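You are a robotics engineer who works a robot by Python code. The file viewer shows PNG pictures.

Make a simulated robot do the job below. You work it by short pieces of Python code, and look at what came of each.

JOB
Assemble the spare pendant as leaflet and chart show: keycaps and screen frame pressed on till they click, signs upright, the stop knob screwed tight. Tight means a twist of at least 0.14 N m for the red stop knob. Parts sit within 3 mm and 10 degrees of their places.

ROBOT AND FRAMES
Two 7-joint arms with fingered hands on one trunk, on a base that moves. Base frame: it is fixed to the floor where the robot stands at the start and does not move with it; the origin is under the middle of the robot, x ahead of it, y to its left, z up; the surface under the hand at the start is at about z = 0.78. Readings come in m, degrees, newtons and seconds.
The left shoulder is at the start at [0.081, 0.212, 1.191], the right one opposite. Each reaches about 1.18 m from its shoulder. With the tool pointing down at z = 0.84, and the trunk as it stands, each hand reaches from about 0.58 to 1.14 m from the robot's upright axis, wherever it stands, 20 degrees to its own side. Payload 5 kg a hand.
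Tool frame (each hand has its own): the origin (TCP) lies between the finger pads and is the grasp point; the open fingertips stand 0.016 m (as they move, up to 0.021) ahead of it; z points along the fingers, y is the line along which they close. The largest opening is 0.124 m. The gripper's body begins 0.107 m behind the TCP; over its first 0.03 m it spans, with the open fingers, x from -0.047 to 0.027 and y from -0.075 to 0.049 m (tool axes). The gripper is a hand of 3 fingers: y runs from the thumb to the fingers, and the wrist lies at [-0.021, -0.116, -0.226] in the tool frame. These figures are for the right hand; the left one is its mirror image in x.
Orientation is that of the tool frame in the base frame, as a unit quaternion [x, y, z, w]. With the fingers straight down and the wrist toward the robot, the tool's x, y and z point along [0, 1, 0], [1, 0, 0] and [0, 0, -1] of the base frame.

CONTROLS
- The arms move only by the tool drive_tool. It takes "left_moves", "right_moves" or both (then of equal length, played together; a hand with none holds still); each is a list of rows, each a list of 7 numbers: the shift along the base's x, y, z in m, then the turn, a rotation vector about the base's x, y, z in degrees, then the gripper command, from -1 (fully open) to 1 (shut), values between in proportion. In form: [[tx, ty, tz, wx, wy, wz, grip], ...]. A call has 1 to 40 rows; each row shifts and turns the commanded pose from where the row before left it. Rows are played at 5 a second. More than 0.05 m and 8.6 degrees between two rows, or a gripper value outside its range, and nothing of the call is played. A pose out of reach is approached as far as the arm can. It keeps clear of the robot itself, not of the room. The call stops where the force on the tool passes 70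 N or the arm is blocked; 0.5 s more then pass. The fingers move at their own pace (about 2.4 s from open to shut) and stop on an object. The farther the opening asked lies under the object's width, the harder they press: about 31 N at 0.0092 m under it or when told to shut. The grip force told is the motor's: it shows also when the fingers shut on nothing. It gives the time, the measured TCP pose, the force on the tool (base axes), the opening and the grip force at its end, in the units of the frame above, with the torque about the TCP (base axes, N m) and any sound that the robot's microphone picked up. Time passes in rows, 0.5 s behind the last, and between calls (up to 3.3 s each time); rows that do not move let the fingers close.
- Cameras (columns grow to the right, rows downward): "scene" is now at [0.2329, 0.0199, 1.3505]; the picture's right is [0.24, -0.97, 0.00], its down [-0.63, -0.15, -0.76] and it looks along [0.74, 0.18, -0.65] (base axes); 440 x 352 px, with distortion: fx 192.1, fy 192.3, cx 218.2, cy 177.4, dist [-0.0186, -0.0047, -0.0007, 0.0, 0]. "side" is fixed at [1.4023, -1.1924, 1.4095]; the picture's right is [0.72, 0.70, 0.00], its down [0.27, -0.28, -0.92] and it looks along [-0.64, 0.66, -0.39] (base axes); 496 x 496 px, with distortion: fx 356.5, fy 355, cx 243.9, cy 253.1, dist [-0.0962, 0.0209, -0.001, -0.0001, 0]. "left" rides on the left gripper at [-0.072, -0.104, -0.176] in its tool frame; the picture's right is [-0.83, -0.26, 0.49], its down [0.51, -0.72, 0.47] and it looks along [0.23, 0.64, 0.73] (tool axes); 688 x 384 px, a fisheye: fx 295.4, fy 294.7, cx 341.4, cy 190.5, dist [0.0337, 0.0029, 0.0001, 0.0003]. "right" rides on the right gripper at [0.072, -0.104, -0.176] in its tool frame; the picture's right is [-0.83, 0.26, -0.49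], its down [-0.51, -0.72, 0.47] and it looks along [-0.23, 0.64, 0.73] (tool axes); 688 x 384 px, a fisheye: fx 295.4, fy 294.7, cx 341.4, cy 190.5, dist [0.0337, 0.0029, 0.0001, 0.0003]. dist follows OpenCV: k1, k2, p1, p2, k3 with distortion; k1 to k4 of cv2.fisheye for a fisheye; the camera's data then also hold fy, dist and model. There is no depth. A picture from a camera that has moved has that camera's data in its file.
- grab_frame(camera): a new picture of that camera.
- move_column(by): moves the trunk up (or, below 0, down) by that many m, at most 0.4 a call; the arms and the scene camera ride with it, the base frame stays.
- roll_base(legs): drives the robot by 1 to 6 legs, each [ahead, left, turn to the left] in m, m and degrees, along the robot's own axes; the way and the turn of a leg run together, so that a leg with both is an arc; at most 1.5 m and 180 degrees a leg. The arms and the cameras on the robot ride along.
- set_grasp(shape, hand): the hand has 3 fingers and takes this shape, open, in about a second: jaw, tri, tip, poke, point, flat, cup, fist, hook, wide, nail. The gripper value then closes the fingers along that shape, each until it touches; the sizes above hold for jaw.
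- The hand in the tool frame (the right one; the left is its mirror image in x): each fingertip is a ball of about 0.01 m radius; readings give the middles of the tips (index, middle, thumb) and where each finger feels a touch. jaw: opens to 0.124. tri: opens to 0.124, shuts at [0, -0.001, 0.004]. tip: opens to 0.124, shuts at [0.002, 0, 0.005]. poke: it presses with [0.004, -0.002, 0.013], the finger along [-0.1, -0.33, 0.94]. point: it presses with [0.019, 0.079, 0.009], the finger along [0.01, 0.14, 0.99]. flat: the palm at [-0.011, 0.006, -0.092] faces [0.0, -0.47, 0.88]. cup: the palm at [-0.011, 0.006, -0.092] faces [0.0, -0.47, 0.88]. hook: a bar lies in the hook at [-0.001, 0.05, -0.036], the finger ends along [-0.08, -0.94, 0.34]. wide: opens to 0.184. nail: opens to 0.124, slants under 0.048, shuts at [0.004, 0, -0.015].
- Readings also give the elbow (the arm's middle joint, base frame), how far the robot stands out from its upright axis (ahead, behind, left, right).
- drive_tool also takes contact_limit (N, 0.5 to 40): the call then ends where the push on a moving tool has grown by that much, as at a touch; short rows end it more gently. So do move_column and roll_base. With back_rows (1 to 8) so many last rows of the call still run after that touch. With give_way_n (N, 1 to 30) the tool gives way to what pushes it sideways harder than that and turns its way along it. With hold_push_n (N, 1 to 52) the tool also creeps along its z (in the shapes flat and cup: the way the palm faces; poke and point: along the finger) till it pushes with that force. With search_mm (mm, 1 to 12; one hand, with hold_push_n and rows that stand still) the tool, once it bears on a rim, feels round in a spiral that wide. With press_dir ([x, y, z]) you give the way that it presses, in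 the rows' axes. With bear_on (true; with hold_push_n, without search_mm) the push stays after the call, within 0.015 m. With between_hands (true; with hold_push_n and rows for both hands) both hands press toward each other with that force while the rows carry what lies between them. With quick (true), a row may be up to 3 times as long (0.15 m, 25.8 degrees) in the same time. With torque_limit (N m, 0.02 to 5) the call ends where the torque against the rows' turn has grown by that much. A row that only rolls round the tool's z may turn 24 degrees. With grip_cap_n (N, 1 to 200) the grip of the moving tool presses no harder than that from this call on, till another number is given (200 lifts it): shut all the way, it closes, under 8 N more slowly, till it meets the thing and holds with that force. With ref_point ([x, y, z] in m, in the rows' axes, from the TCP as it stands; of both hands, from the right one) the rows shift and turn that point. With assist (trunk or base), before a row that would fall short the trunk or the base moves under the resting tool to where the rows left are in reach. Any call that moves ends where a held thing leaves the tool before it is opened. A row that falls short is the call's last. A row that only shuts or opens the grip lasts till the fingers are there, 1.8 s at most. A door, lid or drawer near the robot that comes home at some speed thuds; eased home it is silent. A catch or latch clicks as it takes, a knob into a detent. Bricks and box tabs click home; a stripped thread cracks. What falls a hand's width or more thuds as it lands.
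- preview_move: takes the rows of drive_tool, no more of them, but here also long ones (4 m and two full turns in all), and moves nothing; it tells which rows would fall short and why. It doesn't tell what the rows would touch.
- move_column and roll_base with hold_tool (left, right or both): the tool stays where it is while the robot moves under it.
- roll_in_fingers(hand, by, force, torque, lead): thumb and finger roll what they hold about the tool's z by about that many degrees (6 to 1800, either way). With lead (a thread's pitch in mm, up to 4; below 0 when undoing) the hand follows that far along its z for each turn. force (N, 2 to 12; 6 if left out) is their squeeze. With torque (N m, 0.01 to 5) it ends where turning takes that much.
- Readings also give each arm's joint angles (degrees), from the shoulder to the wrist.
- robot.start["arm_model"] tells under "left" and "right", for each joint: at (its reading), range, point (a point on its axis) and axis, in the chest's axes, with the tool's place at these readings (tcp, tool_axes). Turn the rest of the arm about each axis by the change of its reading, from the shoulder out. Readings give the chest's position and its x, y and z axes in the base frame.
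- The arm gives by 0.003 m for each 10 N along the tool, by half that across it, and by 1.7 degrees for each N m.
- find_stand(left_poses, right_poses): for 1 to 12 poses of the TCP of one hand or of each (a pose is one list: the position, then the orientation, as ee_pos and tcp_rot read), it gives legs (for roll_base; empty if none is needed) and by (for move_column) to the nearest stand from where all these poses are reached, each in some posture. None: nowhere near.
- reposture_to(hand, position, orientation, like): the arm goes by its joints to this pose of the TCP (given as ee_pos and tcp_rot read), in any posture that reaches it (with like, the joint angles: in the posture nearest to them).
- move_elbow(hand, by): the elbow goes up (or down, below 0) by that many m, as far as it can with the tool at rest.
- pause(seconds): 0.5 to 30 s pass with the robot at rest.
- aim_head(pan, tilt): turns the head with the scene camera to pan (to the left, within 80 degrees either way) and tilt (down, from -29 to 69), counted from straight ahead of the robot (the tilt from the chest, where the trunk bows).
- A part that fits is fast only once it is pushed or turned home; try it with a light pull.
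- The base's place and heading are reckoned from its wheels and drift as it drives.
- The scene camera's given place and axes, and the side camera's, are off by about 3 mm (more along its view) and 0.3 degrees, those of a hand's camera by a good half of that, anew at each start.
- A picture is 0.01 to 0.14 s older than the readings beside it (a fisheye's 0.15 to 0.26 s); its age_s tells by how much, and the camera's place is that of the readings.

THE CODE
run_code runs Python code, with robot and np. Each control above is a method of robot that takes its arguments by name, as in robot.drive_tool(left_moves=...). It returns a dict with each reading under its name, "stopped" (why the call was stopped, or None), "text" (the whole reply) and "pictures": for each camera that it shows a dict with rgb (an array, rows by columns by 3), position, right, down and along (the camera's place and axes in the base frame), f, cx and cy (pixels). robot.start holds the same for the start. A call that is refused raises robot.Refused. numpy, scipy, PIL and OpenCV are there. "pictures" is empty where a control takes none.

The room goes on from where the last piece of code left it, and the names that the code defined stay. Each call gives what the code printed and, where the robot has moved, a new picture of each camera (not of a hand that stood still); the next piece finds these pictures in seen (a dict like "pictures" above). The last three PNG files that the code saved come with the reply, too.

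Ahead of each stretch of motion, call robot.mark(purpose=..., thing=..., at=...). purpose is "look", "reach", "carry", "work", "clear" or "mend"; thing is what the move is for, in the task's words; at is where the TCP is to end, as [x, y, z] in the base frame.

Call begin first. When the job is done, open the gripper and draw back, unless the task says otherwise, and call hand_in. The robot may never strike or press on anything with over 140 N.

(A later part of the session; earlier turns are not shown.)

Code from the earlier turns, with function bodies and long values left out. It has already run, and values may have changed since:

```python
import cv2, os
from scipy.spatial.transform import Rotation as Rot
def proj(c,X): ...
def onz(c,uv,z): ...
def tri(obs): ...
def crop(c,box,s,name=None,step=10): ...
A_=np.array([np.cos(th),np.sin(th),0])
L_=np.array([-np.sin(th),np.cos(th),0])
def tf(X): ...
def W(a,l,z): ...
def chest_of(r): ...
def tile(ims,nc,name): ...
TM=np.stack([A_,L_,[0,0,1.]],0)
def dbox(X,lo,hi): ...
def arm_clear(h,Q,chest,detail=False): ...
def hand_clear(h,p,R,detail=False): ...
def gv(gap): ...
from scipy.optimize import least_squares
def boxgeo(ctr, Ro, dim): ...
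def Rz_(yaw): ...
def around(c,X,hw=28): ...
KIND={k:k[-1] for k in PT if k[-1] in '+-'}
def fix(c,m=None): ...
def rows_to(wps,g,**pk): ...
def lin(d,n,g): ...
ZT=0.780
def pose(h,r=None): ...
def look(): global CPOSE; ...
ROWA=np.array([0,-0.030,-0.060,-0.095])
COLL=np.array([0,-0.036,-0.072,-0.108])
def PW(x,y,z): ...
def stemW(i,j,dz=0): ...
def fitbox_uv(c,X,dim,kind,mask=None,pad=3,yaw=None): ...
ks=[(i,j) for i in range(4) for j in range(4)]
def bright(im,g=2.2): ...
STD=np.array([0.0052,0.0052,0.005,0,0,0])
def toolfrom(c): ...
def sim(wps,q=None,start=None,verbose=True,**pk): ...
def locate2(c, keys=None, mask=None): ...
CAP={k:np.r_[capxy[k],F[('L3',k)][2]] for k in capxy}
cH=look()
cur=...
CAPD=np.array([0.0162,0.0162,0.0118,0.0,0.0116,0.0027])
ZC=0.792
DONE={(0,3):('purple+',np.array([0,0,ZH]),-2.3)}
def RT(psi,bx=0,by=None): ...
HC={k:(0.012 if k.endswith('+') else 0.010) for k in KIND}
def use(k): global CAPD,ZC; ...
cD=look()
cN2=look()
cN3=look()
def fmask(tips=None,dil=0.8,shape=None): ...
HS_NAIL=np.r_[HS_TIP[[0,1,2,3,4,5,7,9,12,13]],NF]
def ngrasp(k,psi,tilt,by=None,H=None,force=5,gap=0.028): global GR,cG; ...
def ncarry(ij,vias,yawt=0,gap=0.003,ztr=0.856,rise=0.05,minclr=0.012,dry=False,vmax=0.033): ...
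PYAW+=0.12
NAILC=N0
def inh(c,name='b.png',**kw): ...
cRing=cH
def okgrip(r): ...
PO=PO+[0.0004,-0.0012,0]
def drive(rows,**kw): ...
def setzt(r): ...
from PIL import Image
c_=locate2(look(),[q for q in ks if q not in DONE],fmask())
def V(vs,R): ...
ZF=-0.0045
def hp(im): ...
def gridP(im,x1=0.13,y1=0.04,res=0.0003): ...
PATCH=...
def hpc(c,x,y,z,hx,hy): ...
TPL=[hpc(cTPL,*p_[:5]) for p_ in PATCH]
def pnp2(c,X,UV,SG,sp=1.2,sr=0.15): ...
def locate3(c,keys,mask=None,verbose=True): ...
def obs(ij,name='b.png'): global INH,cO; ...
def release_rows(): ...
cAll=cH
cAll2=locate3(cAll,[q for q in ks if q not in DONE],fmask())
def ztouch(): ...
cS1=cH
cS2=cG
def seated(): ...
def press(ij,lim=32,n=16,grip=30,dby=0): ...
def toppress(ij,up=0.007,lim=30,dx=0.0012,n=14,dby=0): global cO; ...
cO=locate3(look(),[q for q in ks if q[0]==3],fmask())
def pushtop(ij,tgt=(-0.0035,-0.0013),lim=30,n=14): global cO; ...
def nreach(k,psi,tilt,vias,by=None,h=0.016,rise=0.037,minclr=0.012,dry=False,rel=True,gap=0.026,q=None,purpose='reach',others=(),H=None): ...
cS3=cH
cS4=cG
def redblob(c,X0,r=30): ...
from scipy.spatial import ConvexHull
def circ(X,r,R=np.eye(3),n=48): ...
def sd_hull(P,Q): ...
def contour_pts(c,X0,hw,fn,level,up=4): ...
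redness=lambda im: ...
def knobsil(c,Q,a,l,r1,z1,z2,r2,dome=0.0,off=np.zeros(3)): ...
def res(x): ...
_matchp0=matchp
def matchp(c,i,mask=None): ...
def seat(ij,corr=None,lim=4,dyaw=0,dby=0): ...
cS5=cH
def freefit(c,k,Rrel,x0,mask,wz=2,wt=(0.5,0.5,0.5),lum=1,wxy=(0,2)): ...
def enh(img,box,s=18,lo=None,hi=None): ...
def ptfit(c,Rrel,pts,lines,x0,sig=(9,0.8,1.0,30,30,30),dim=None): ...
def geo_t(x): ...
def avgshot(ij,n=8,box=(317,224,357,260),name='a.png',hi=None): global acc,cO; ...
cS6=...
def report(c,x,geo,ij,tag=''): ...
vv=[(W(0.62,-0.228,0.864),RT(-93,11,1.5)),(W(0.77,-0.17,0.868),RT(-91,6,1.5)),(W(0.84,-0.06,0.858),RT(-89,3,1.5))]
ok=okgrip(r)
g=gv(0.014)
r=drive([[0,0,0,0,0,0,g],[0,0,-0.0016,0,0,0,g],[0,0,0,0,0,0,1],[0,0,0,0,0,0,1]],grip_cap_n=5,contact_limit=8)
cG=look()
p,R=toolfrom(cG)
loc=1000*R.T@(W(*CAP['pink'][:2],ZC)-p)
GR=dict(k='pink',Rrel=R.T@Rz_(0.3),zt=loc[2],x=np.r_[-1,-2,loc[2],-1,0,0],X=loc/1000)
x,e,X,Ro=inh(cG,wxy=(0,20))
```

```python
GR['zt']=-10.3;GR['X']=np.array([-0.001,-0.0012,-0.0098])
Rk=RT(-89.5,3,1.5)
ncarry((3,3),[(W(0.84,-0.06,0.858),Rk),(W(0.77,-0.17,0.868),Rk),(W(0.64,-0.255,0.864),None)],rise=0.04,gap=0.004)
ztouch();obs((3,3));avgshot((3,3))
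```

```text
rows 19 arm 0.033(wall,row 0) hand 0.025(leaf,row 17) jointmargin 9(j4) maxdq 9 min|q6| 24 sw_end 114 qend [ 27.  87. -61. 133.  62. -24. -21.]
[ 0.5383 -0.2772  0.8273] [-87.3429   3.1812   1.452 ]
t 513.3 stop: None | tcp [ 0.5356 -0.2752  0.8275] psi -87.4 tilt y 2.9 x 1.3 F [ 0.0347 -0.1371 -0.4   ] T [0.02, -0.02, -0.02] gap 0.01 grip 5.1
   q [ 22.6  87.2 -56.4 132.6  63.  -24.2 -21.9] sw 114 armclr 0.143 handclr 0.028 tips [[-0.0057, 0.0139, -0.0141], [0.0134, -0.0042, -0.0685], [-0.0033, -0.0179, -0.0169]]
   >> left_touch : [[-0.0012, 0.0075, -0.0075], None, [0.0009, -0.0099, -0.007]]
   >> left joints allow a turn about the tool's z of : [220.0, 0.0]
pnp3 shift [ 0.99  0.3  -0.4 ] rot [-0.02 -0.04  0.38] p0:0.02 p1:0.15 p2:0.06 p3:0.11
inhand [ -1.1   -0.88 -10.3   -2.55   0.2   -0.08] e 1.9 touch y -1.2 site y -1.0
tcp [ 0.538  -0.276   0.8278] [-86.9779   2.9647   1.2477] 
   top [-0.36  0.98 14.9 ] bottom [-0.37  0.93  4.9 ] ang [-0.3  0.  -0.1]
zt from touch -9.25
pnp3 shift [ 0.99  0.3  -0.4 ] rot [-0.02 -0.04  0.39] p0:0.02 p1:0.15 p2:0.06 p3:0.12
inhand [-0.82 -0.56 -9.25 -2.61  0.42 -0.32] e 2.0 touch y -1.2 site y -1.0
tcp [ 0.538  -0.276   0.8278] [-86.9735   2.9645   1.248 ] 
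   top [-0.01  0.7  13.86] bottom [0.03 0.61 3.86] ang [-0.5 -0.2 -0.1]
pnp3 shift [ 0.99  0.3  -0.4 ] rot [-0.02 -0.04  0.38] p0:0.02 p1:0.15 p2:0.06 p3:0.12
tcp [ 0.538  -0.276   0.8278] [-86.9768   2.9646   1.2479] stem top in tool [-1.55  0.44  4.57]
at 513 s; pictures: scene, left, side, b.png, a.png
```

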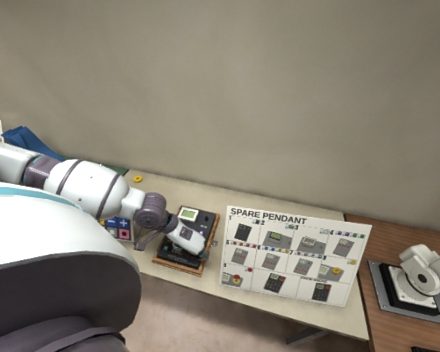

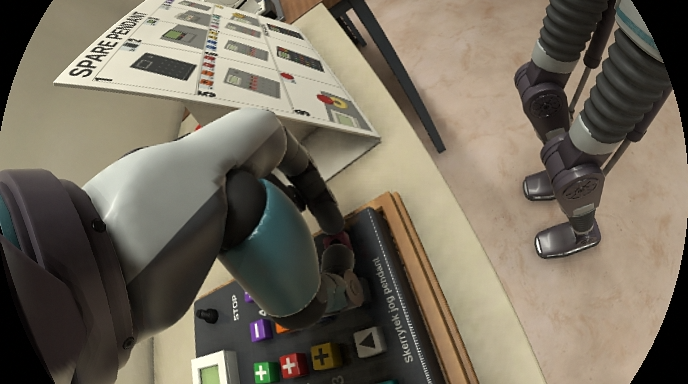

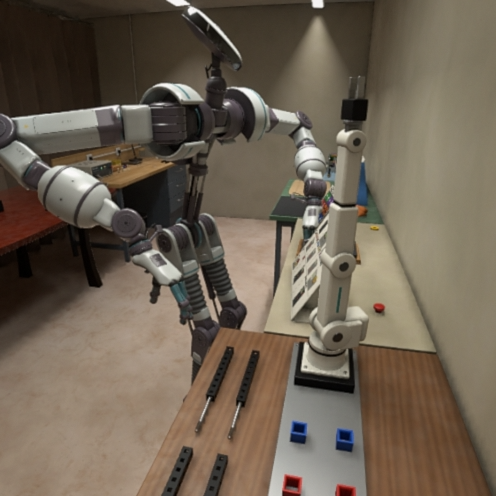

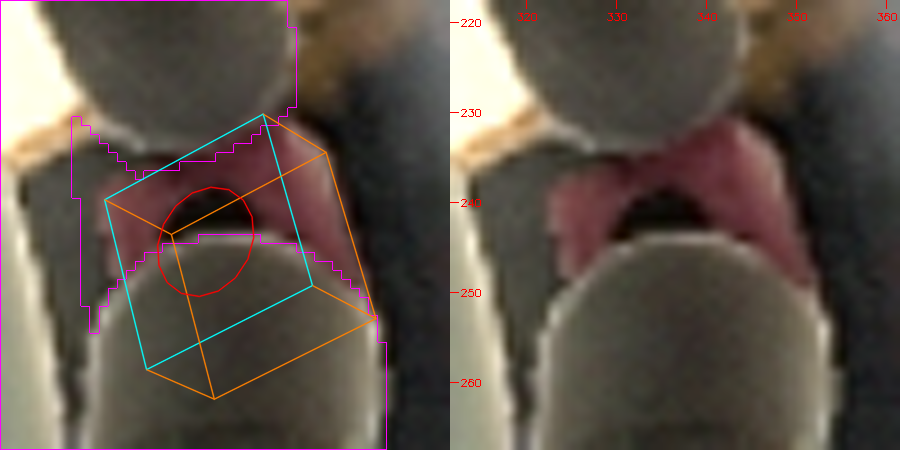

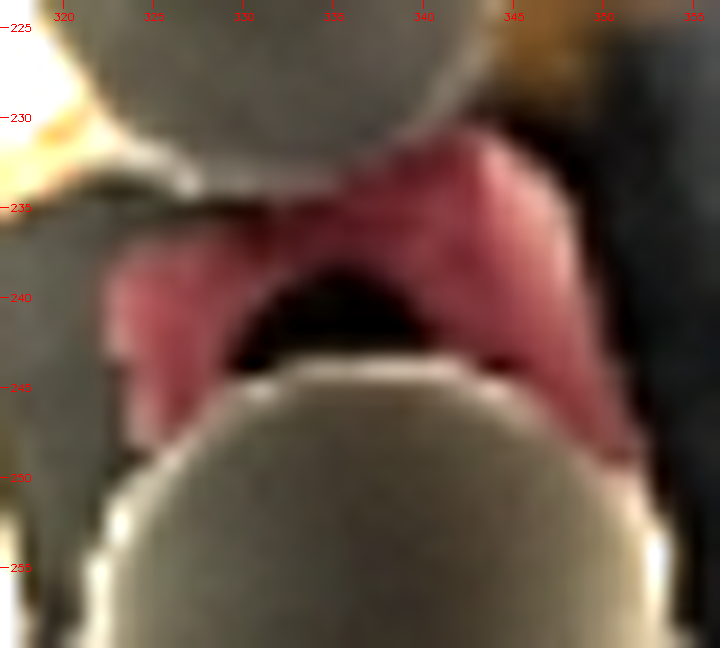

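```python
seat((3,3),(0.1,0.6),lim=5)
if seated(): press((3,3),lim=24,grip=22)
```

```text
t 516.4 stop: stopped in row 13 (left hand): the force on the tool changed by as much as was asked; the commanded pose now lies on the row's line, as far along as the tool got | tcp [ 0.5384 -0.2761  0.8206] psi -87.4 tilt y 2.8 x 1.4 F [0.5979 0.8078 1.9   ] T [-0.02, 0.03, 0.02] gap 0.0103 grip 4.9
   q [ 22.3  86.5 -56.5 131.9  62.6 -24.3 -22. ] sw 114 armclr 0.138 handclr 0.028 tips [[-0.0057, 0.0139, -0.0141], [0.0134, -0.0042, -0.0685], [-0.0033, -0.0179, -0.0169]]
   >> left_touch : [[-0.0013, 0.0072, -0.0071], None, [0.0001, -0.0103, -0.0087]]
   >> left joints allow a turn about the tool's z of : [220.0, 0.0]
   >> stopped in row 13 (left hand) : the force on the tool changed by as much as was asked; the commanded pose now lies on the row's line, as far along as the tool got
pnp3 shift [-0.52 -0.83 -0.03] rot [-0.1   0.03  0.4 ] p0:0.05 p1:0.17 p2:0.08 p3:0.13
inhand [-0.58 -0.62 -9.25 -2.57  0.14 -0.29] e 1.7 touch y -1.6 site y -1.0
tcp [ 0.5382 -0.2769  0.8202] [-86.9828   2.8546   1.2919] 
   top [ 0.4  -0.19  6.32] bottom [ 0.37 -0.27 -3.68] ang [-0.5  0.2 -0.1]
t 518.8 stop: stopped in row 9 (left hand): the force on the tool changed by as much as was asked; the commanded pose now lies on the row's line, as far along as the tool got | tcp [ 0.5365 -0.2766  0.8177] psi -87.1 tilt y 2.9 x 2.0 F [ 1.3066 -1.1282  2.6   ] T [0.03, 0.11, -0.02] gap 0.0087 grip 21.8
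   q [ 22.3  86.  -56.2 132.   61.7 -25.5 -21. ] sw 113 armclr 0.138 handclr 0.027 tips [[-0.005, 0.0147, -0.0132], [0.0138, -0.0026, -0.0704], [-0.0026, -0.0163, -0.0178]]
   >> left_touch : [[0.0001, 0.0069, -0.0057], None, [0.0012, -0.0117, -0.0076]]
   >> left joints allow a turn about the tool's z of : [220.0, 0.0]
   >> heard : snap
   >> stopped in row 9 (left hand) : the force on the tool changed by as much as was asked; the commanded pose now lies on the row's line, as far along as the tool got
!!!! HEARD snap
torque table [ 0.08  0.08 -0.02]
pnp3 shift [-0.47  0.46  0.97] rot [-0.01  0.01  0.04] p0:0.06 p1:0.17 p2:0.05 p3:0.06
inhand [ 0.04 -0.26 -9.25 -2.53  0.09 -0.1 ] e 1.6 touch y -2.4 site y 0.2
tcp [ 0.5376 -0.2768  0.8191] [-87.1685   2.848    2.0308] 
   top [ 0.48 -0.55  5.26] bottom [ 0.43 -0.47 -4.74] ang [ 0.5  0.3 -0.2]
SNAPPED pink [1.7, -0.3, 2.6]
at 519 s; pictures: scene, left, side, b.png
```

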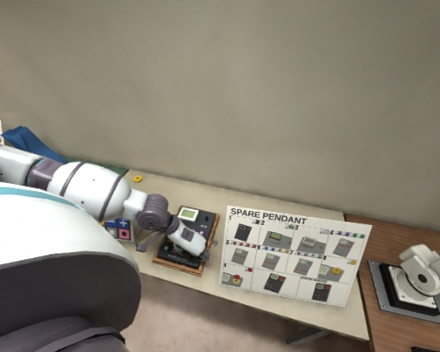

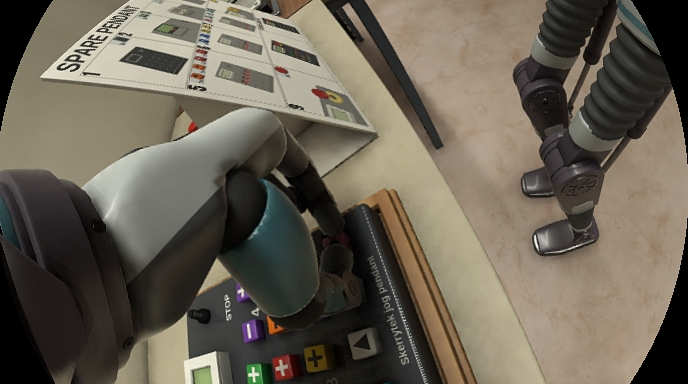

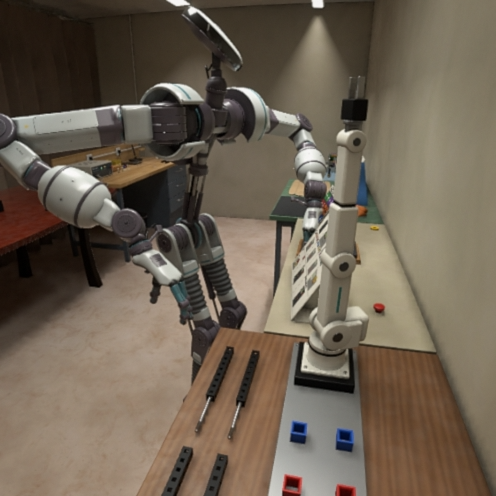

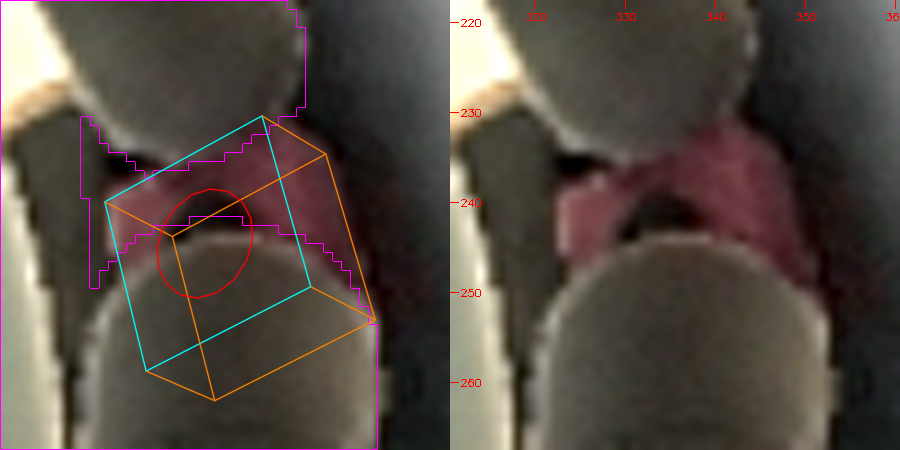

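```python
cN2l=locate2(fix(cN2.get('raw',cN2)),[q for q in ks if q!=(0,3)],None);cN3l=locate2(fix(cN3.get('raw',cN3)),[q for q in ks if q!=(0,3)],None)
cDl=locate2(fix(cD.get('raw',cD)),[q for q in ks if q!=(0,3) and q[1]>=2],None)
X0=PW(0.072,-0.105,0.005)
SV=[cN2l,cN3l,cDl,cAll2,cS1,cS2,cS3,cS4,cS6,c_,cO]
ims=[crop(bright(c_v['rgb'],2.2),around(c_v,X0,32),5) for c_v in SV]
tile(ims,4,'a.png')
print(cRing.keys());X1=W(0.869,0.171,0.785)
Image.fromarray(crop(bright(cRing['rgb'],1.2),around(cRing,X1,50),9)).save('b.png');print(tf(cRing['position']))
```

```text
pnp n 9 shift [ 3.2039 -1.4213  1.5752] rot [-0.0663  0.0675  0.134 ] err med 0.05 max 0.11
pnp n 8 shift [ 2.3691 -0.9426  0.1228] rot [-0.0132 -0.0629  0.1234] err med 0.08 max 8.79
pnp n 6 shift [-3.7882 -0.6929  1.6155] rot [ 0.0303 -0.0923  0.7304] err med 0.19 max 2.48
dict_keys(['position', 'right', 'down', 'along', 'f', 'cx', 'cy', 'fy', 'dist', 'model', 'age_s', 'rgb', 'raw'])
[0.7594 0.3201 0.9512]
at 519 s; pictures: a.png, b.png
```

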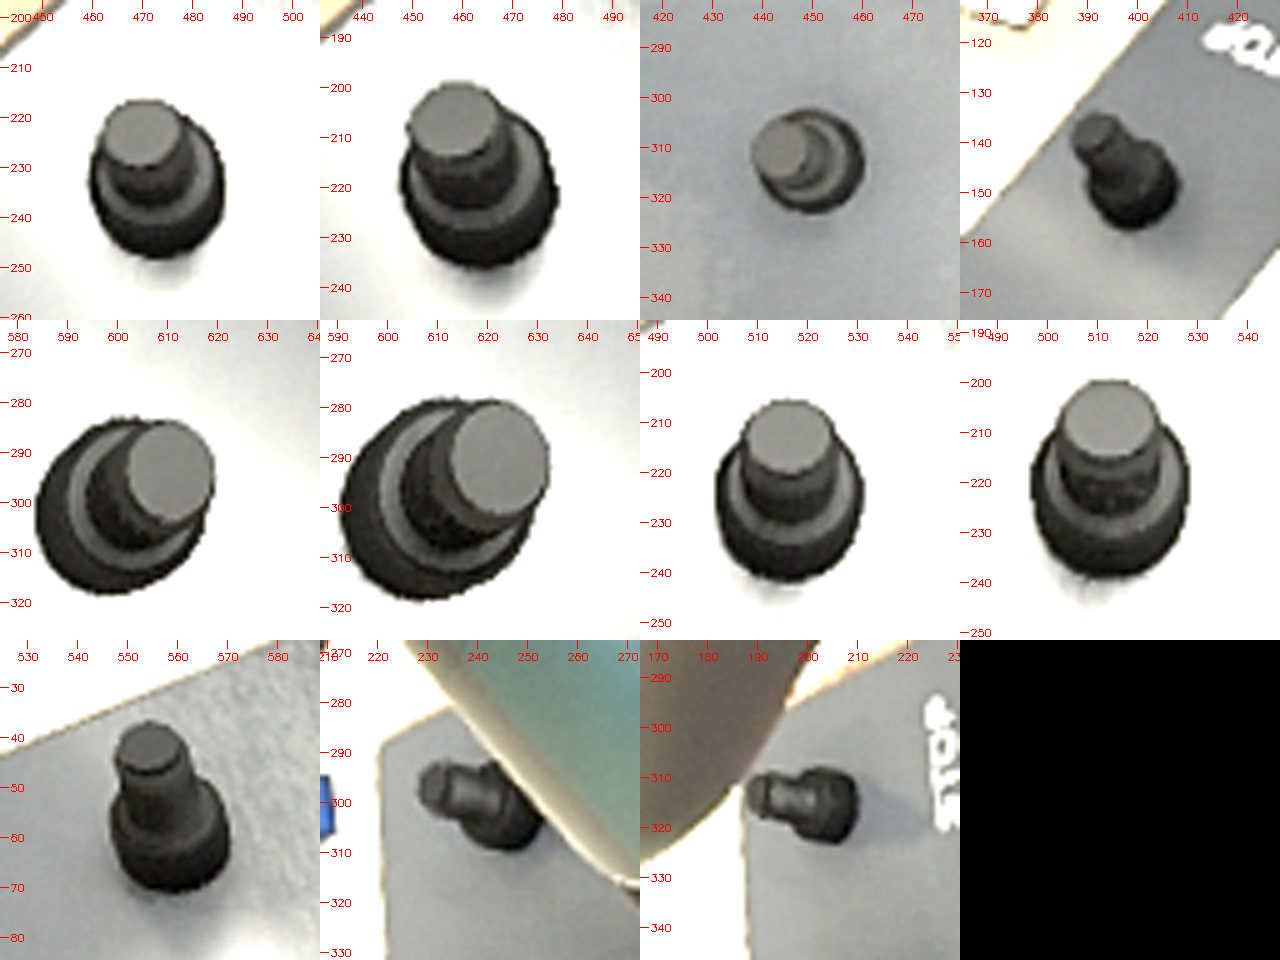

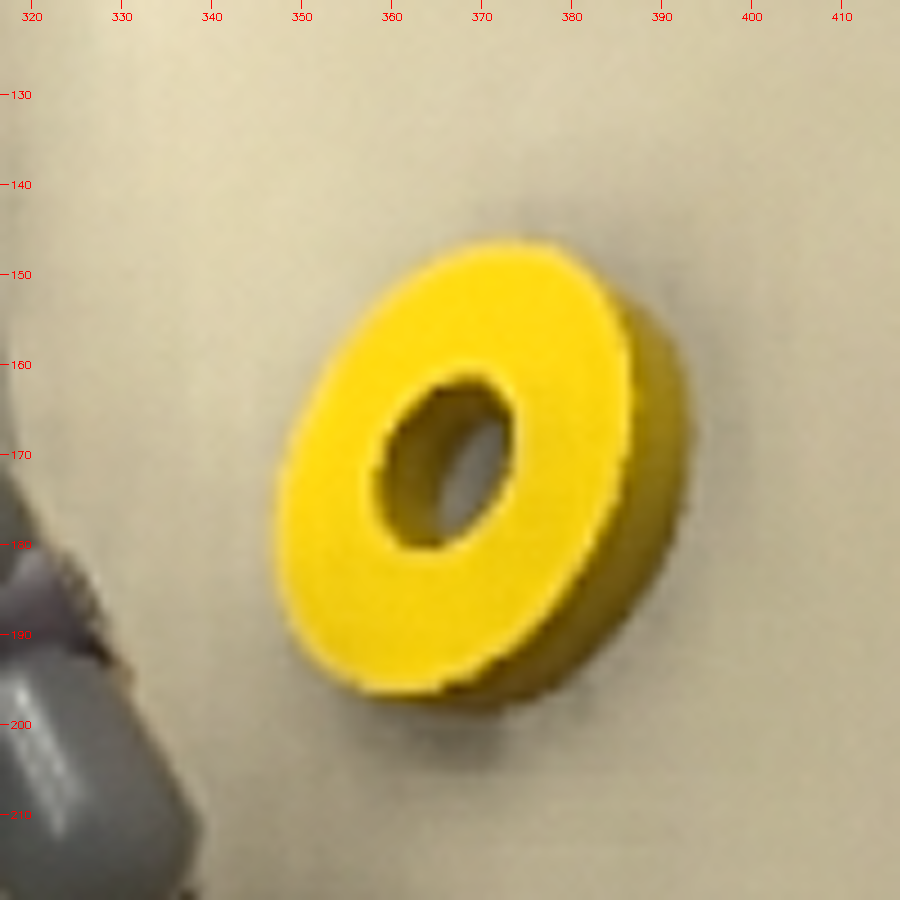

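```python
NP0=8
PATCH=PATCH[:NP0]+[(0.0375,-0.104,ZF,0.0055,0.016,0.15),(0.0,-0.090,ZF,0.0065,0.0050,0.2),(-0.030,-0.090,ZF,0.0065,0.0050,0.2)]
TPL=TPL[:NP0]+[hpc(cN2l,*p_[:5]) for p_ in PATCH[NP0:]]
tile([np.dstack([np.clip(t*2+128,0,255).astype(np.uint8)]*3) for t in TPL[NP0:]],3,'c.png')
def matchp(c,i,mask=None):
    fr=i in(6,7);m=_matchp0(c,i,None if fr else mask)
    if m and (fr or i>=NP0) and m[3]<0.8: return None
    return m
def locate4(c,caps,mask=None,verbose=True,stems=(),init=None,sp=1.5,eng=0.0036):
    c1=c if init is None else init;k0=GR['k']
    for it in range(2):
        X=[];UV=[];SG=[];nm=[]
        for ij in caps:
            k=DONE[ij][0];use(k);P=stemW(*ij,HC[k]-eng);T,B=boxgeo(P,Rz_(PYAW),CAPD);u=proj(c1,np.r_[T,B])
            if u[:,0].min()<4 or u[:,0].max()>684 or u[:,1].min()<3 or u[:,1].max()>381 or np.hypot(*(u-[341,190]).T).max()>338: continue
            if mask is not None and mask[u[:,1].astype(int),u[:,0].astype(int)].any(): continue
            uv,e=fitbox_uv(c1,P,CAPD,KIND[k],mask)
            if uv is not None: X.append(P);UV.append(uv);SG.append(0.3);nm.append('%d%d'%ij)
        for k in stems:
            u=proj(c1,stemW(*k))
            if not(8<u[0]<680 and 8<u[1]<376) or (mask is not None and mask[int(u[1]),int(u[0])]): continue
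            uv,e=fitbox_uv(c1,stemW(*k),STD,None,mask)
            if uv is not None: X.append(stemW(*k));UV.append(uv);SG.append(0.12);nm.append('s%d%d'%k)
        for i in range(len(PATCH)):
            m=matchp(c1,i,mask)
            if m: X.append(m[0]);UV.append(m[1]);SG.append(m[2]);nm.append('p%d'%i)
        c1,xx,er=pnp2(c,X,UV,SG,sp=sp)
    use(k0)
    if verbose: print('pnp4 shift',np.round(TM@xx[:3],2),'rot',np.round(TM@xx[3:],2),' '.join('%s:%.2f'%t for t in zip(nm,er)))
    return c1
r01=[(i,j) for i in (0,1) for j in range(4)]
cAll4=locate4(cAll,r01+[(2,0)],None,stems=[(2,1),(2,2),(2,3),(3,0),(3,1),(3,2),(3,3)],init=cAll2)
cS1l=locate4(cS1,r01,None,stems=[(2,3),(3,3)]);cS2l=locate4(cS2,r01,None,stems=[(2,3),(3,3)]);cS3l=locate4(cS3,r01);cS4l=locate4(cS4,r01);cS5l=locate4(cS5,r01)
cO4=locate4(fix(cO['raw']),[(0,1),(1,1),(2,1),(3,1),(0,2)],None,init=cO)
```

```text
pnp4 shift [ 0.12 -0.64  1.04] rot [ 0.11 -0.11  0.16] 00:0.26 01:0.36 02:0.50 03:0.30 10:0.23 11:0.19 12:0.60 13:0.46 20:0.36 s21:0.16 s22:0.17 s23:0.11 s30:0.07 s31:0.13 s32:0.01 s33:0.12 p1:0.14 p2:0.11 p3:0.15 p4:0.21 p5:0.16 p6:1.37 p8:0.09 p10:0.02
pnp4 shift [-0.68  1.19  0.23] rot [ 0.06 -0.08  0.67] 03:0.44 13:0.77 s23:0.34 s33:0.03 p5:0.12 p8:0.10 p9:0.07 p10:0.12
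pnp4 shift [-0.39  0.46 -0.41] rot [ 0.03 -0.05  0.03] 03:0.67 s23:0.43 s33:0.22 p8:0.14 p9:0.15 p10:0.02
pnp4 shift [0.08 0.64 1.02] rot [0.01 0.02 0.05] 03:0.58 p8:0.06 p9:0.06 p10:0.04
pnp4 shift [0.75 1.17 0.08] rot [ 0.01 -0.01  0.02] 03:0.61 p8:0.05 p9:0.12
pnp4 shift [ 0.79 -0.44  1.61] rot [ 0.08  0.05 -0.13] 00:0.36 01:0.26 02:0.68 03:0.21 11:0.10 12:0.70 13:0.47 p4:0.08 p5:0.13 p6:1.47 p8:0.20 p10:0.11
pnp4 shift [-0.32  0.2   1.33] rot [0.09 0.07 0.02] 11:0.14 21:0.29 31:0.35 02:0.22 p0:0.03 p1:0.22 p2:0.06 p3:0.04 p8:0.09 p9:0.04
at 519 s; pictures: c.png
```

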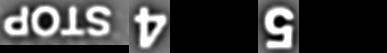

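```python
def edgepts(c,Pfun,sign,span=2.5,fn=None,mask=None):
    # Pfun: (N,2) model outline points, normals; returns sub-pixel strongest edge along the normal
    g=cv2.GaussianBlur((c['rgb'].astype(np.float32).mean(2) if fn is None else fn(c['rgb'].astype(np.float32))),(0,0),0.5)
    P,N=Pfun;t=np.arange(-span,span+0.01,0.1);Q=(P[:,None,:]+t[None,:,None]*N[:,None,:]).astype(np.float32)
    v=cv2.remap(g,Q[...,0],Q[...,1],cv2.INTER_CUBIC);d=cv2.GaussianBlur(np.gradient(v,axis=1)*sign,(9,1),2.0);i=d.argmax(1);ok=(i>2)&(i<len(t)-3)
    out=P+t[i][:,None]*N
    if mask is not None: ok&=~mask[np.clip(np.round(out[:,1]).astype(int),0,383),np.clip(np.round(out[:,0]).astype(int),0,687)]
    return out[ok],d.max(1)[ok]*10
def hullpts(P,n=60):
    h_=P[ConvexHull(P).vertices];h_=np.r_[h_,h_[:1]];s=np.r_[0,np.cumsum(np.linalg.norm(np.diff(h_,axis=0),axis=1))];u=np.linspace(0,s[-1],n,endpoint=False)
    f=lambda u:np.c_[np.interp(u%s[-1],s,h_[:,0]),np.interp(u%s[-1],s,h_[:,1])];T=f(u+0.7)-f(u-0.7);T/=np.linalg.norm(T,axis=1)[:,None]
    return f(u),np.c_[T[:,1],-T[:,0]]
def studparts(c,x,off=np.zeros(3)):
    sx,sy,r1,h1,r2,h2=np.array(x[:6])/1000
    base=proj(c,np.r_[circ(PW(sx,sy,ZF)+off,r1),circ(PW(sx,sy,ZF+h1)+off,r1)]);st=proj(c,np.r_[circ(PW(sx,sy,ZF+h1)+off,r2),circ(PW(sx,sy,ZF+h2)+off,r2)])
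    return base,st,proj(c,circ(PW(sx,sy,ZF+h2)+off,r2))
def studedges(c,x,off,span):
    b,s,t=studparts(c,x,off);Pb,Nb=hullpts(b);Ps,Ns=hullpts(s);kb=sd_hull(s,Pb)>1.5;ks_=sd_hull(b,Ps)>1.5
    return edgepts(c,(np.r_[Pb[kb],Ps[ks_]],np.r_[Nb[kb],Ns[ks_]]),1,span)[0]
SV=[cN2l,cAll4,cS1l,cS2l,cS3l,cS4l,cS5l,cO4];SS=[0.3,0.4,0.5,0.5,0.5,0.5,0.5,0.5]
x=np.r_[70,-104.5,7.7,8,4.7,21,np.zeros(3*len(SV))]
for span in (4,2.5,1.5):
    E=[studedges(c_v,x,x[6+3*i:9+3*i]/1000,span) for i,c_v in enumerate(SV)]
    def res(x):
        o=[]
        for i,(c_v,Q) in enumerate(zip(SV,E)):
            off=x[6+3*i:9+3*i];b,s,t=studparts(c_v,x,off/1000);o+=[np.minimum(sd_hull(b,Q),sd_hull(s,Q))/0.4,off/SS[i]*2]
        return np.concatenate(o)
    s=least_squares(res,x,loss='soft_l1');x=s.x;print(np.round(x[:6],2),s.cost)
print(np.round(x[6:].reshape(-1,3)@TM.T,2));STUD=x[:6].copy()
ims=[]
for i,c_v in enumerate(SV):
    b=around(c_v,PW(x[0]/1000,x[1]/1000,0.005),28);im=crop(bright(c_v['rgb'],2.2),b,6,None,0);off=x[6+3*i:9+3*i]/1000
    for z,r_ in ((0,x[2]),(x[3],x[2]),(x[5],x[4])):
        cv2.polylines(im,[np.round((proj(c_v,circ(PW(x[0]/1000,x[1]/1000,ZF+z/1000)+off,r_/1000))-b[:2]+0.5)*6).astype(np.int32)],True,(0,255,255),1)
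    ims.append(im)
tile(ims,4,'a.png')
```

```text
[  70.95 -105.15    7.77    7.01    4.86   19.94] 986.207079369326
[  71.22 -105.37    7.83    6.17    4.85   19.4 ] 569.3165978101183
[  71.2  -105.36    7.87    6.01    4.78   19.23] 267.6648942008722
[[ 0.11  0.04 -0.01]
 [ 1.57 -0.85 -0.16]
 [-0.26  0.29  3.07]
 [-2.71  1.35 -0.01]
 [-1.53  0.05  0.73]
 [-1.55  0.05  1.1 ]
 [ 1.8  -0.99 -0.12]
 [ 0.38 -0.01  1.31]]
at 519 s; pictures: a.png
```

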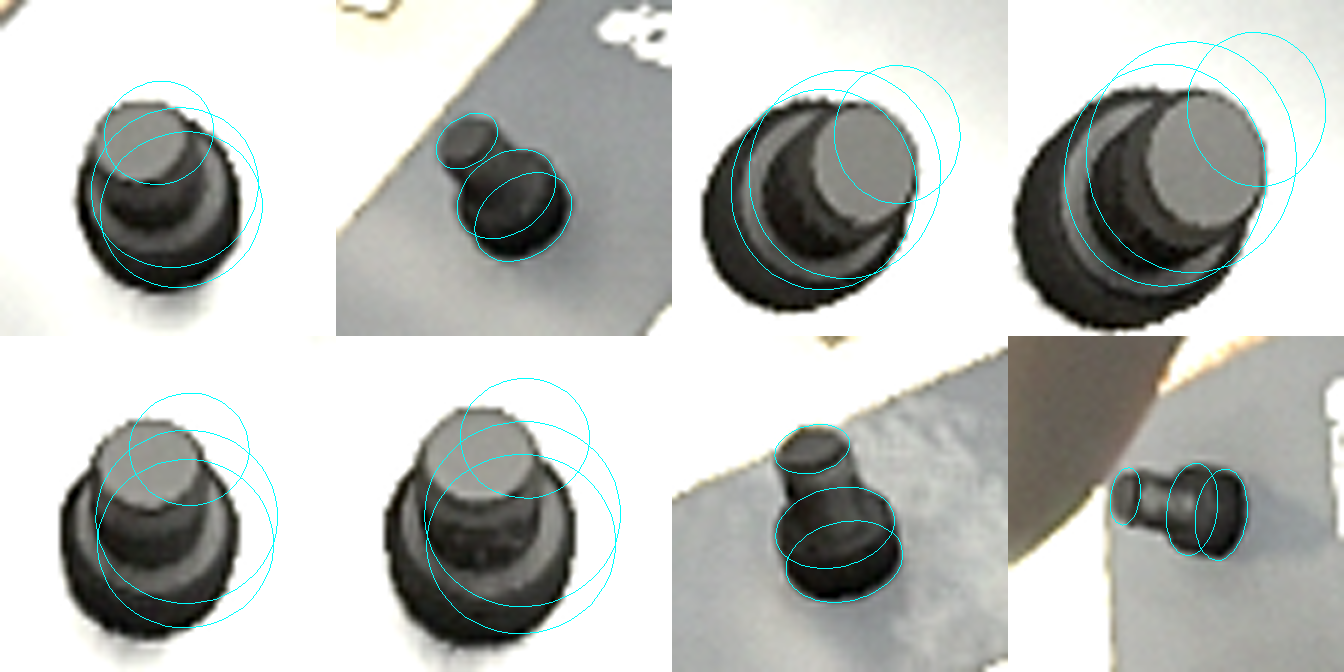

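```python
Xs,er=tri([(cN2l,(465,223)),(cAll4,(392,138.3)),(cS1l,(610.5,293.5)),(cS2l,(623,291)),(cS3l,(516.5,213)),(cS4l,(512.5,207)),(cO4,(190.5,313.5))]);ps=1000*Rz_(PYAW).T@(Xs-W(*PO));print(ps,er)
x=np.r_[ps[0],ps[1],7.8,7.5,4.8,ps[2]+4.5,np.zeros(3*len(SV))]
for span in (3,2,1.5):
    E=[studedges(c_v,x,x[6+3*i:9+3*i]/1000,span) for i,c_v in enumerate(SV)]
    s=least_squares(res,x,loss='soft_l1');x=s.x;print(np.round(x[:6],2),s.cost)
print(np.round(x[6:].reshape(-1,3)@TM.T,2));STUD=x[:6].copy()
ims=[]
for i,c_v in enumerate(SV):
    b=around(c_v,PW(x[0]/1000,x[1]/1000,0.005),28);im=crop(bright(c_v['rgb'],2.2),b,6,None,0);off=x[6+3*i:9+3*i]/1000
    for z,r_ in ((0,x[2]),(x[3],x[2]),(x[5],x[4])):
        cv2.polylines(im,[np.round((proj(c_v,circ(PW(x[0]/1000,x[1]/1000,ZF+z/1000)+off,r_/1000))-b[:2]+0.5)*6).astype(np.int32)],True,(0,255,255),1)
    ims.append(im)
tile(ims,4,'a.png')
```

```text
[  73.2003 -106.0402   14.661 ] [array([4.26, 0.01]), array([-1.01, -0.05]), array([-0.52,  0.86]), array([-1.05,  0.11]), array([-0.77, -0.2 ]), array([-0.5 ,  0.42]), array([-0.22, -0.34])]
[  73.03 -105.95    7.85    6.46    4.61   18.66] 104.59408133936896
[  73.04 -105.96    7.86    6.42    4.68   18.52] 79.11251026722877
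[  73.04 -105.97    7.85    6.45    4.71   18.41] 74.06737300112727
[[-0.04  0.12 -0.16]
 [-0.16 -0.13  0.1 ]
 [ 0.11 -0.06  0.19]
 [ 0.06 -0.16  0.13]
 [-0.05  0.08 -0.13]
 [ 0.02  0.1  -0.06]
 [ 0.05 -0.11  0.39]
 [ 0.14 -0.02  0.17]]
at 519 s; pictures: a.png
```

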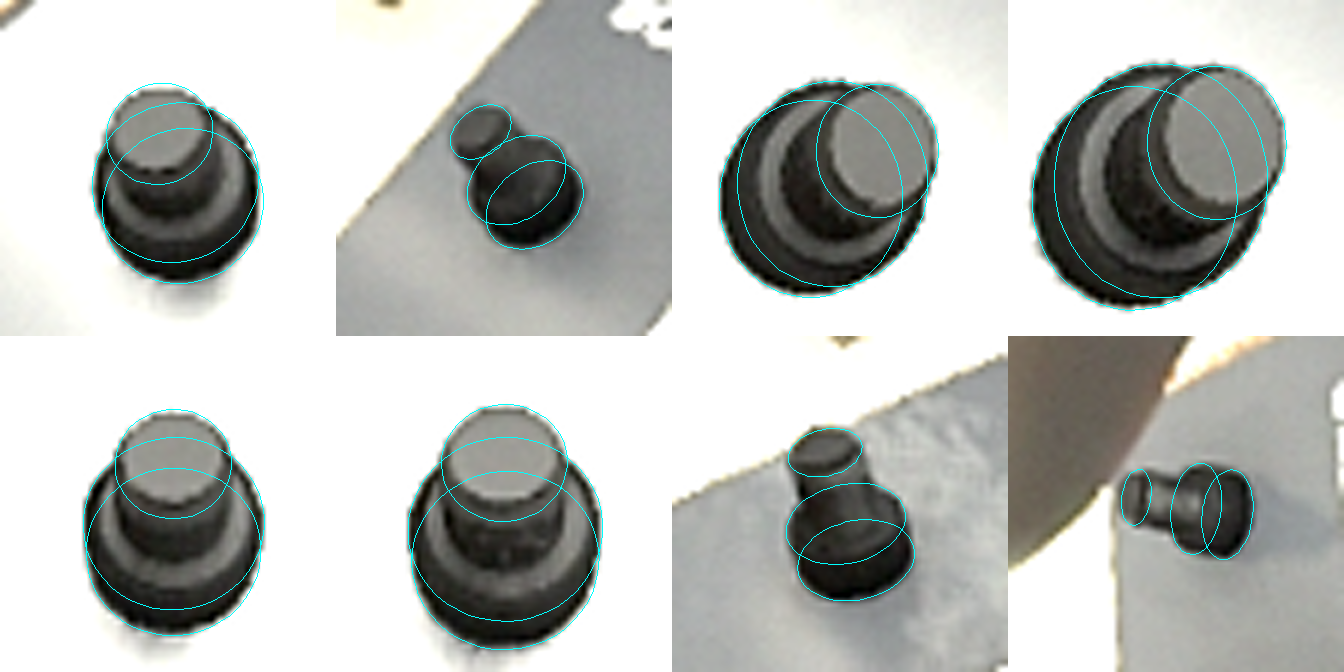

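```python
SX,SY=0.07304,-0.10597
def studW(h): return PW(SX,SY,ZF+h)
yel=lambda im:(im[...,0]+im[...,1])/2-im[...,2]
def ringfit(c,X,Ro,dim,free,mask=None,spans=(3,2,1.5),prior=None,use_bottom=True):
    # X centre of top face; params: dx,dy,dz,rx,ry,Rout,Rin,thick (mm, deg)
    x=np.r_[0,0,0,0,0,dim];x0=x.copy();sig=np.array(free,float)
    def geo(x):
        Rr=Rot.from_rotvec(np.radians(x[3]*A_+x[4]*L_)).as_matrix()@Ro;Xc=X+W(*x[:3])/1000
        return Xc,Rr,proj(c,circ(Xc,x[5]/1000,Rr,96)),proj(c,circ(Xc,x[6]/1000,Rr,96)),proj(c,circ(Xc-Rr[:,2]*x[7]/1000,x[5]/1000,Rr,96))
    for span in spans:
        Xc,Rr,to,ti,bo=geo(x)
        Q1,w1=edgepts(c,hullpts(to,90),-1,span,yel,mask);Q2,w2=edgepts(c,hullpts(ti,40),1,span,yel,mask)
        Pb,Nb=hullpts(bo,90);kb=sd_hull(to,Pb)>3;Q3,w3=edgepts(c,(Pb[kb],Nb[kb]),-1,span,lambda im:255*yel(im)/(im.mean(2)+20),mask)
        Q1=Q1[w1>0.3*np.median(w1)];Q2=Q2[w2>0.3*np.median(w2)] if len(Q2) else Q2
        def f(x):
            Xc,Rr,to,ti,bo=geo(x);o=[sd_hull(to,Q1)/0.4]
            if len(Q2): o.append(sd_hull(ti,Q2)/0.4)
            if use_bottom and len(Q3): o.append(sd_hull(bo,Q3)/0.6)
            return np.concatenate(o+[(x-x0)/sig*2])
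        s=least_squares(f,x,loss='cauchy');x=s.x
    Xc,Rr,to,ti,bo=geo(x);b=around(c,Xc,50);im=crop(bright(c['rgb'],1.2),b,8,None,0)
    for P in (to,ti,bo): cv2.polylines(im,[np.round((P-b[:2]+0.5)*8).astype(np.int32)],True,(0,0,255),1)
    for Q in (Q1,Q2,Q3):
        for u in Q: cv2.circle(im,tuple(int(v) for v in np.round((u-b[:2]+0.5)*8)),2,(255,0,0),-1)
    print('ring',np.round(x,2),'n',len(Q1),len(Q2),len(Q3),'cost %.1f'%s.cost);return x,Xc,Rr,im
X1=onz(cRing,(366.5,171),ZT+0.008);print(tf(X1))
x,Xc,Rr,im=ringfit(cRing,X1,np.eye(3),[22,8.3,8],[5,5,0.01,0.01,0.01,5,5,5],spans=(4,3,2,1.5));print(tf(Xc));Image.fromarray(im).save('a.png')
```

```text
[0.868  0.1736 0.788 ]
ring [ 0.5  -0.2   0.   -0.   -0.   21.91  8.38  8.15] n 90 40 40 cost 32.5
[0.8685 0.1734 0.788 ]
at 519 s; pictures: a.png
```

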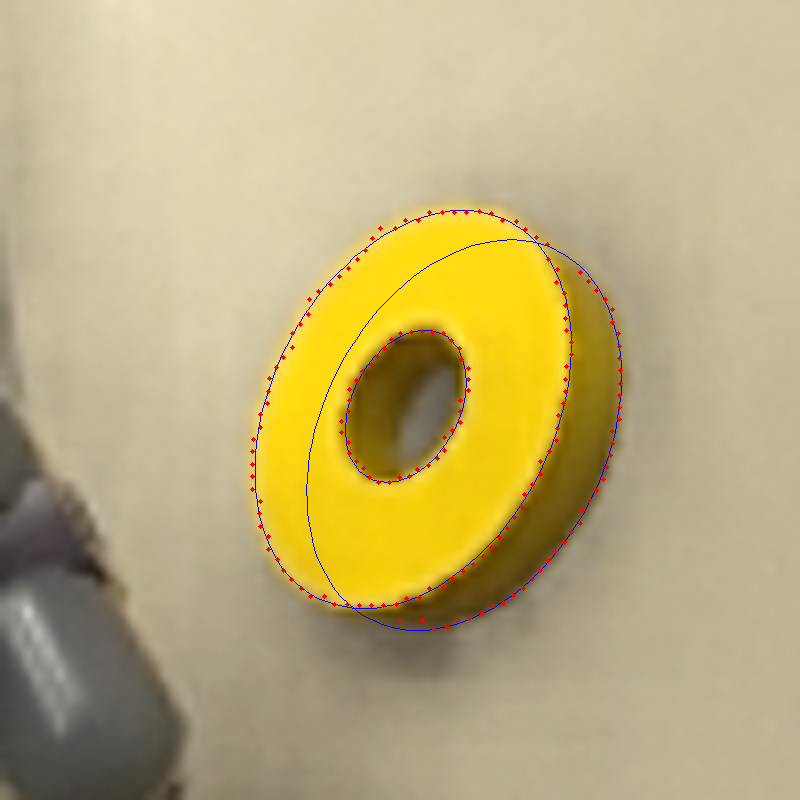

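```python
RING=np.array([0.8685,0.1734]);HS_W=HS_NAIL.copy();HS_W[10:14,1]+=[0.012,0.012,0.008,0.004];HS_W[14:17,1]-=[0.012,0.010,0.005];HS=HS_W
def rpose(P,psi,tilt,by=0):
    R=RT(psi,tilt,by);return P-R@NAILC,R
p0,R0=pose('left')
for psi,tilt in ((-90,4),(-90,8),(-90,12),(-80,4),(-80,8),(-70,4),(-70,8),(-60,4),(-60,0)):
    pg,Rg=rpose(W(*RING,ZT+0.0037),psi,tilt)
    print(psi,tilt,end=' ');q2,s2,_=sim([(p0+[0,0,0.035],R0),(W(0.63,-0.25,0.866),RT(-90,3,0)),(W(0.78,-0.17,0.868),RT(-90,5,0)),(W(0.85,-0.05,0.86),RT((psi-90)/2,tilt)),(pg+[0,0,0.05],Rg),(pg,Rg)])
    print('     at ring: arm',arm_clear('left',q2,chest_of(cur),True),'hand',hand_clear('left',pg,Rg,True))
```

```text
-90 4 rows 21 arm 0.003(wall,row 20) hand 0.017(wall,row 19) jointmargin 9(j4) maxdq 14 min|q6| 26 sw_end 91 qend [  48.   64.  -43.   28.  120.  -83. -124.]
     at ring: arm {'leaf': 0.382, 'leafb': 0.463, 'chart': 0.029, 'chartb': 0.058, 'wall': 0.003, 'toy': 0.853, 'table': 0.165, 'pend': 0.335} hand {'leaf': 0.555, 'leafb': 0.567, 'chart': 0.13, 'chartb': 0.139, 'wall': 0.017, 'toy': 1.061}
-90 8 rows 21 arm 0.019(wall,row 20) hand 0.017(leaf,row 0) jointmargin 9(j4) maxdq 14 min|q6| 26 sw_end 95 qend [  42.   67.  -42.   35.  125.  -78. -125.]
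     at ring: arm {'leaf': 0.399, 'leafb': 0.477, 'chart': 0.024, 'chartb': 0.054, 'wall': 0.019, 'toy': 0.865, 'table': 0.164, 'pend': 0.354} hand {'leaf': 0.553, 'leafb': 0.566, 'chart': 0.121, 'chartb': 0.128, 'wall': 0.029, 'toy': 1.061}
-90 12 rows 21 arm 0.022(chart,row 20) hand 0.017(leaf,row 0) jointmargin 9(j4) maxdq 14 min|q6| 26 sw_end 99 qend [  37.   70.  -41.   40.  131.  -73. -128.]
     at ring: arm {'leaf': 0.41, 'leafb': 0.488, 'chart': 0.022, 'chartb': 0.054, 'wall': 0.035, 'toy': 0.875, 'table': 0.162, 'pend': 0.363} hand {'leaf': 0.552, 'leafb': 0.566, 'chart': 0.113, 'chartb': 0.117, 'wall': 0.042, 'toy': 1.061}
-80 4 rows 21 arm 0.024(chart,row 20) hand 0.017(leaf,row 0) jointmargin 9(j4) maxdq 14 min|q6| 26 sw_end 97 qend [  40.   68.  -42.   37.  127.  -74. -115.]
     at ring: arm {'leaf': 0.403, 'leafb': 0.48, 'chart': 0.024, 'chartb': 0.054, 'wall': 0.024, 'toy': 0.868, 'table': 0.164, 'pend': 0.357} hand {'leaf': 0.561, 'leafb': 0.572, 'chart': 0.112, 'chartb': 0.118, 'wall': 0.03, 'toy': 1.062}
-80 8 rows 21 arm 0.024(chart,row 20) hand 0.017(leaf,row 0) jointmargin 9(j4) maxdq 14 min|q6| 26 sw_end 101 qend [  36.   71.  -41.   43.  132.  -68. -117.]
     at ring: arm {'leaf': 0.415, 'leafb': 0.493, 'chart': 0.024, 'chartb': 0.055, 'wall': 0.039, 'toy': 0.878, 'table': 0.163, 'pend': 0.366} hand {'leaf': 0.559, 'leafb': 0.571, 'chart': 0.103, 'chartb': 0.106, 'wall': 0.037, 'toy': 1.062}
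-70 4 rows 21 arm 0.025(chart,row 20) hand 0.017(leaf,row 0) jointmargin 9(j4) maxdq 14 min|q6| 26 sw_end 103 qend [  34.   72.  -42.   44.  134.  -64. -107.]
     at ring: arm {'leaf': 0.418, 'leafb': 0.496, 'chart': 0.025, 'chartb': 0.057, 'wall': 0.044, 'toy': 0.88, 'table': 0.163, 'pend': 0.368} hand {'leaf': 0.567, 'leafb': 0.58, 'chart': 0.097, 'chartb': 0.1, 'wall': 0.027, 'toy': 1.066}
-70 8 rows 21 arm 0.027(chart,row 20) hand 0.017(leaf,row 0) jointmargin 9(j4) maxdq 14 min|q6| 26 sw_end 107 qend [  30.   74.  -42.   49.  139.  -58. -109.]
     at ring: arm {'leaf': 0.429, 'leafb': 0.506, 'chart': 0.027, 'chartb': 0.061, 'wall': 0.058, 'toy': 0.888, 'table': 0.163, 'pend': 0.375} hand {'leaf': 0.564, 'leafb': 0.579, 'chart': 0.088, 'chartb': 0.087, 'wall': 0.031, 'toy': 1.065}
-60 4 rows 21 arm 0.027(chart,row 20) hand 0.017(leaf,row 0) jointmargin 9(j4) maxdq 14 min|q6| 26 sw_end 109 qend [ 30.  75. -43.  51. 139. -54. -99.]
     at ring: arm {'leaf': 0.432, 'leafb': 0.509, 'chart': 0.027, 'chartb': 0.061, 'wall': 0.062, 'toy': 0.89, 'table': 0.163, 'pend': 0.377} hand {'leaf': 0.571, 'leafb': 0.59, 'chart': 0.085, 'chartb': 0.085, 'wall': 0.02, 'toy': 1.072}
-60 0 rows 21 arm 0.026(chart,row 20) hand 0.016(wall,row 19) jointmargin 9(j4) maxdq 14 min|q6| 26 sw_end 104 qend [ 33.  72. -42.  45. 135. -61. -97.]
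     at ring: arm {'leaf': 0.421, 'leafb': 0.499, 'chart': 0.026, 'chartb': 0.057, 'wall': 0.049, 'toy': 0.883, 'table': 0.162, 'pend': 0.371} hand {'leaf': 0.575, 'leafb': 0.592, 'chart': 0.093, 'chartb': 0.097, 'wall': 0.016, 'toy': 1.073}
at 519 s; pictures: none, as the robot has not moved
```

```python
def pend_clear(p,R,S=None):
    S=HS if S is None else S
    # densify finger chains
    X,r=p+(S[:,:3]*[-1,1,1])@R.T,S[:,3];Xs=[X];rs=[r]
    if len(S)>=17:
        for a,b in ((10,11),(11,12),(12,13),(14,15),(15,16)):
            for t in (0.25,0.5,0.75): Xs.append((X[a]*(1-t)+X[b]*t)[None]);rs.append(np.array([r[a]*(1-t)+r[b]*t]))
    X=np.concatenate(Xs);r=np.concatenate(rs);P=(X-W(*PO))@Rz_(PYAW)
    D={'frame':dbox(P,(0.041,-0.064,-0.01),(0.098,0.013,0.010)),'caps':np.min([dbox(P,(ROWA[i]-0.008,COLL[j]-0.008,-0.01),(ROWA[i]+0.008,COLL[j]+0.008,HC[DONE[i,j][0]]-0.0036)) for i,j in DONE],0)}
    return {k:round(float((v-r).min())*1000,1) for k,v in D.items()}
pg,Rg=rpose(W(*RING,ZT+0.0037),-73,3)
q2,s2,_=sim([(p0+[0,0,0.035],R0),(W(0.63,-0.25,0.866),RT(-90,3,0)),(W(0.78,-0.17,0.868),RT(-88,4,0)),(W(0.85,-0.05,0.86),RT(-80,4)),(pg+[0,0,0.05],Rg),(pg,Rg)])
for psi in (-90,-110,-120,-130,-140,-150,-160,-180):
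    pp,Rp=rpose(studW(0.0037),psi,3)
    print(psi,pend_clear(pp,Rp),end=' ');q3,s3,_=sim([(pg+[0,0,0.05],Rg),(W(0.85,-0.05,0.862),RT(-85,3)),(W(0.78,-0.19,0.872),RT((psi-85)/2,3)),(pp+[0,0,0.04],Rp),(pp,Rp)],q2,s2)
```

```text
rows 21 arm 0.024(chart,row 20) hand 0.017(leaf,row 0) jointmargin 9(j4) maxdq 14 min|q6| 26 sw_end 100 qend [  37.   70.  -42.   41.  131.  -69. -108.]
-90 {'frame': -7.7, 'caps': 52.1} rows 18 arm 0.034(chart,row 0) hand 0.027(wall,row 0) jointmargin 30(j5) maxdq 7 min|q6| 39 sw_end 98 qend [ 34.  76. -51. 111.  95. -39. -55.]
-110 {'frame': -6.7, 'caps': 47.0} rows 18 arm 0.034(chart,row 0) hand 0.027(wall,row 0) jointmargin 30(j5) maxdq 7 min|q6| 54 sw_end 93 qend [ 37.  72. -50. 106. 103. -54. -77.]
-120 {'frame': -5.5, 'caps': 39.8} rows 18 arm 0.034(chart,row 0) hand 0.027(wall,row 0) jointmargin 30(j5) maxdq 7 min|q6| 56 sw_end 90 qend [ 39.  69. -50. 104. 104. -62. -86.]
-130 {'frame': -2.5, 'caps': 31.2} rows 18 arm 0.034(chart,row 0) hand 0.027(wall,row 0) jointmargin 30(j5) maxdq 7 min|q6| 56 sw_end 88 qend [ 41.  67. -50. 102. 104. -70. -93.]
-140 {'frame': 4.7, 'caps': 21.4} rows 19 arm 0.034(chart,row 0) hand 0.027(wall,row 0) jointmargin 30(j5) maxdq 7 min|q6| 57 sw_end 85 qend [  43.   65.  -51.  100.  103.  -77. -100.]
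-150 {'frame': 12.4, 'caps': 11.1} rows 20 arm 0.034(chart,row 0) hand 0.027(wall,row 0) jointmargin 30(j6) maxdq 7 min|q6| 57 sw_end 84 qend [  45.   63.  -52.   99.  101.  -84. -107.]
-160 {'frame': 19.5, 'caps': 1.2} rows 22 arm 0.032(wall,row 12) hand 0.027(wall,row 0) jointmargin 24(j6) maxdq 7 min|q6| 57 sw_end 82 qend [  47.   61.  -53.   98.   99.  -90. -114.]
-180 {'frame': 31.4, 'caps': -5.2} rows 24 arm 0.016(wall,row 14) hand 0.027(wall,row 0) jointmargin 13(j6) maxdq 7 min|q6| 57 sw_end 80 qend [  51.   57.  -56.   97.   94. -100. -127.]
at 519 s; pictures: none, as the robot has not moved
```

```python
ph=pg+[0,0,0.024]
wps=[(p0+[0,0,0.035],R0),(W(0.63,-0.25,0.866),RT(-90,3,0)),(W(0.78,-0.17,0.868),RT(-88,4,0)),(W(0.85,-0.05,0.86),RT(-80,4,0)),(ph+[0,0,0.03],Rg),(ph,Rg)]
q,s_,cl=sim(wps);assert cl>0.012
robot.mark(purpose='reach',thing='yellow ring',at=pg.tolist())
rows=rows_to(wps,gv(0.046))+lin([0,0,0],1,gv(0.046))
for i in range(5): rows[i][6]=gv(0.018)
r=drive(release_rows()+rows)
cH=look();cRing3=cH
x,Xc,Rr,im=ringfit(cH,W(*RING,ZT+0.008),np.eye(3),[21.9,8.4,8.1],[5,5,0.01,0.01,0.01,0.3,0.3,0.3],spans=(4,3,2,1.5),mask=fmask(dil=2));print(tf(Xc));Image.fromarray(im).save('a.png')
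p,R=pose('left');print(1000*R.T@(Xc-p))
```

```text
rows 20 arm 0.035(wall,row 19) hand 0.017(leaf,row 0) jointmargin 9(j4) maxdq 14 min|q6| 26 sw_end 101 qend [  36.   73.  -41.   44.  132.  -68. -106.]
t 524.4 stop: None | tcp [0.872  0.1731 0.8036] psi -73.0 tilt y 3.2 x -0.7 F [-0.1206  0.1883 -0.3   ] T [-0.01, 0.01, 0.01] gap 0.0451 grip 0.0
   q [  35.7   72.6  -40.9   44.2  132.2  -68.4 -106.8] sw 101 armclr 0.036 handclr 0.027 tips [[-0.0037, 0.0322, -0.0143], [0.0126, -0.0041, -0.0573], [-0.0032, -0.0335, -0.0157]]
   >> left joints allow a turn about the tool's z of : [40.0, -60.0]
ring [-1.51  2.99 -0.    0.   -0.   21.67  8.29  8.06] n 68 35 28 cost 23.6
[0.867  0.1764 0.788 ]
[-4.9027 -4.9775 13.6212]
at 524 s; pictures: scene, left, side, a.png
```

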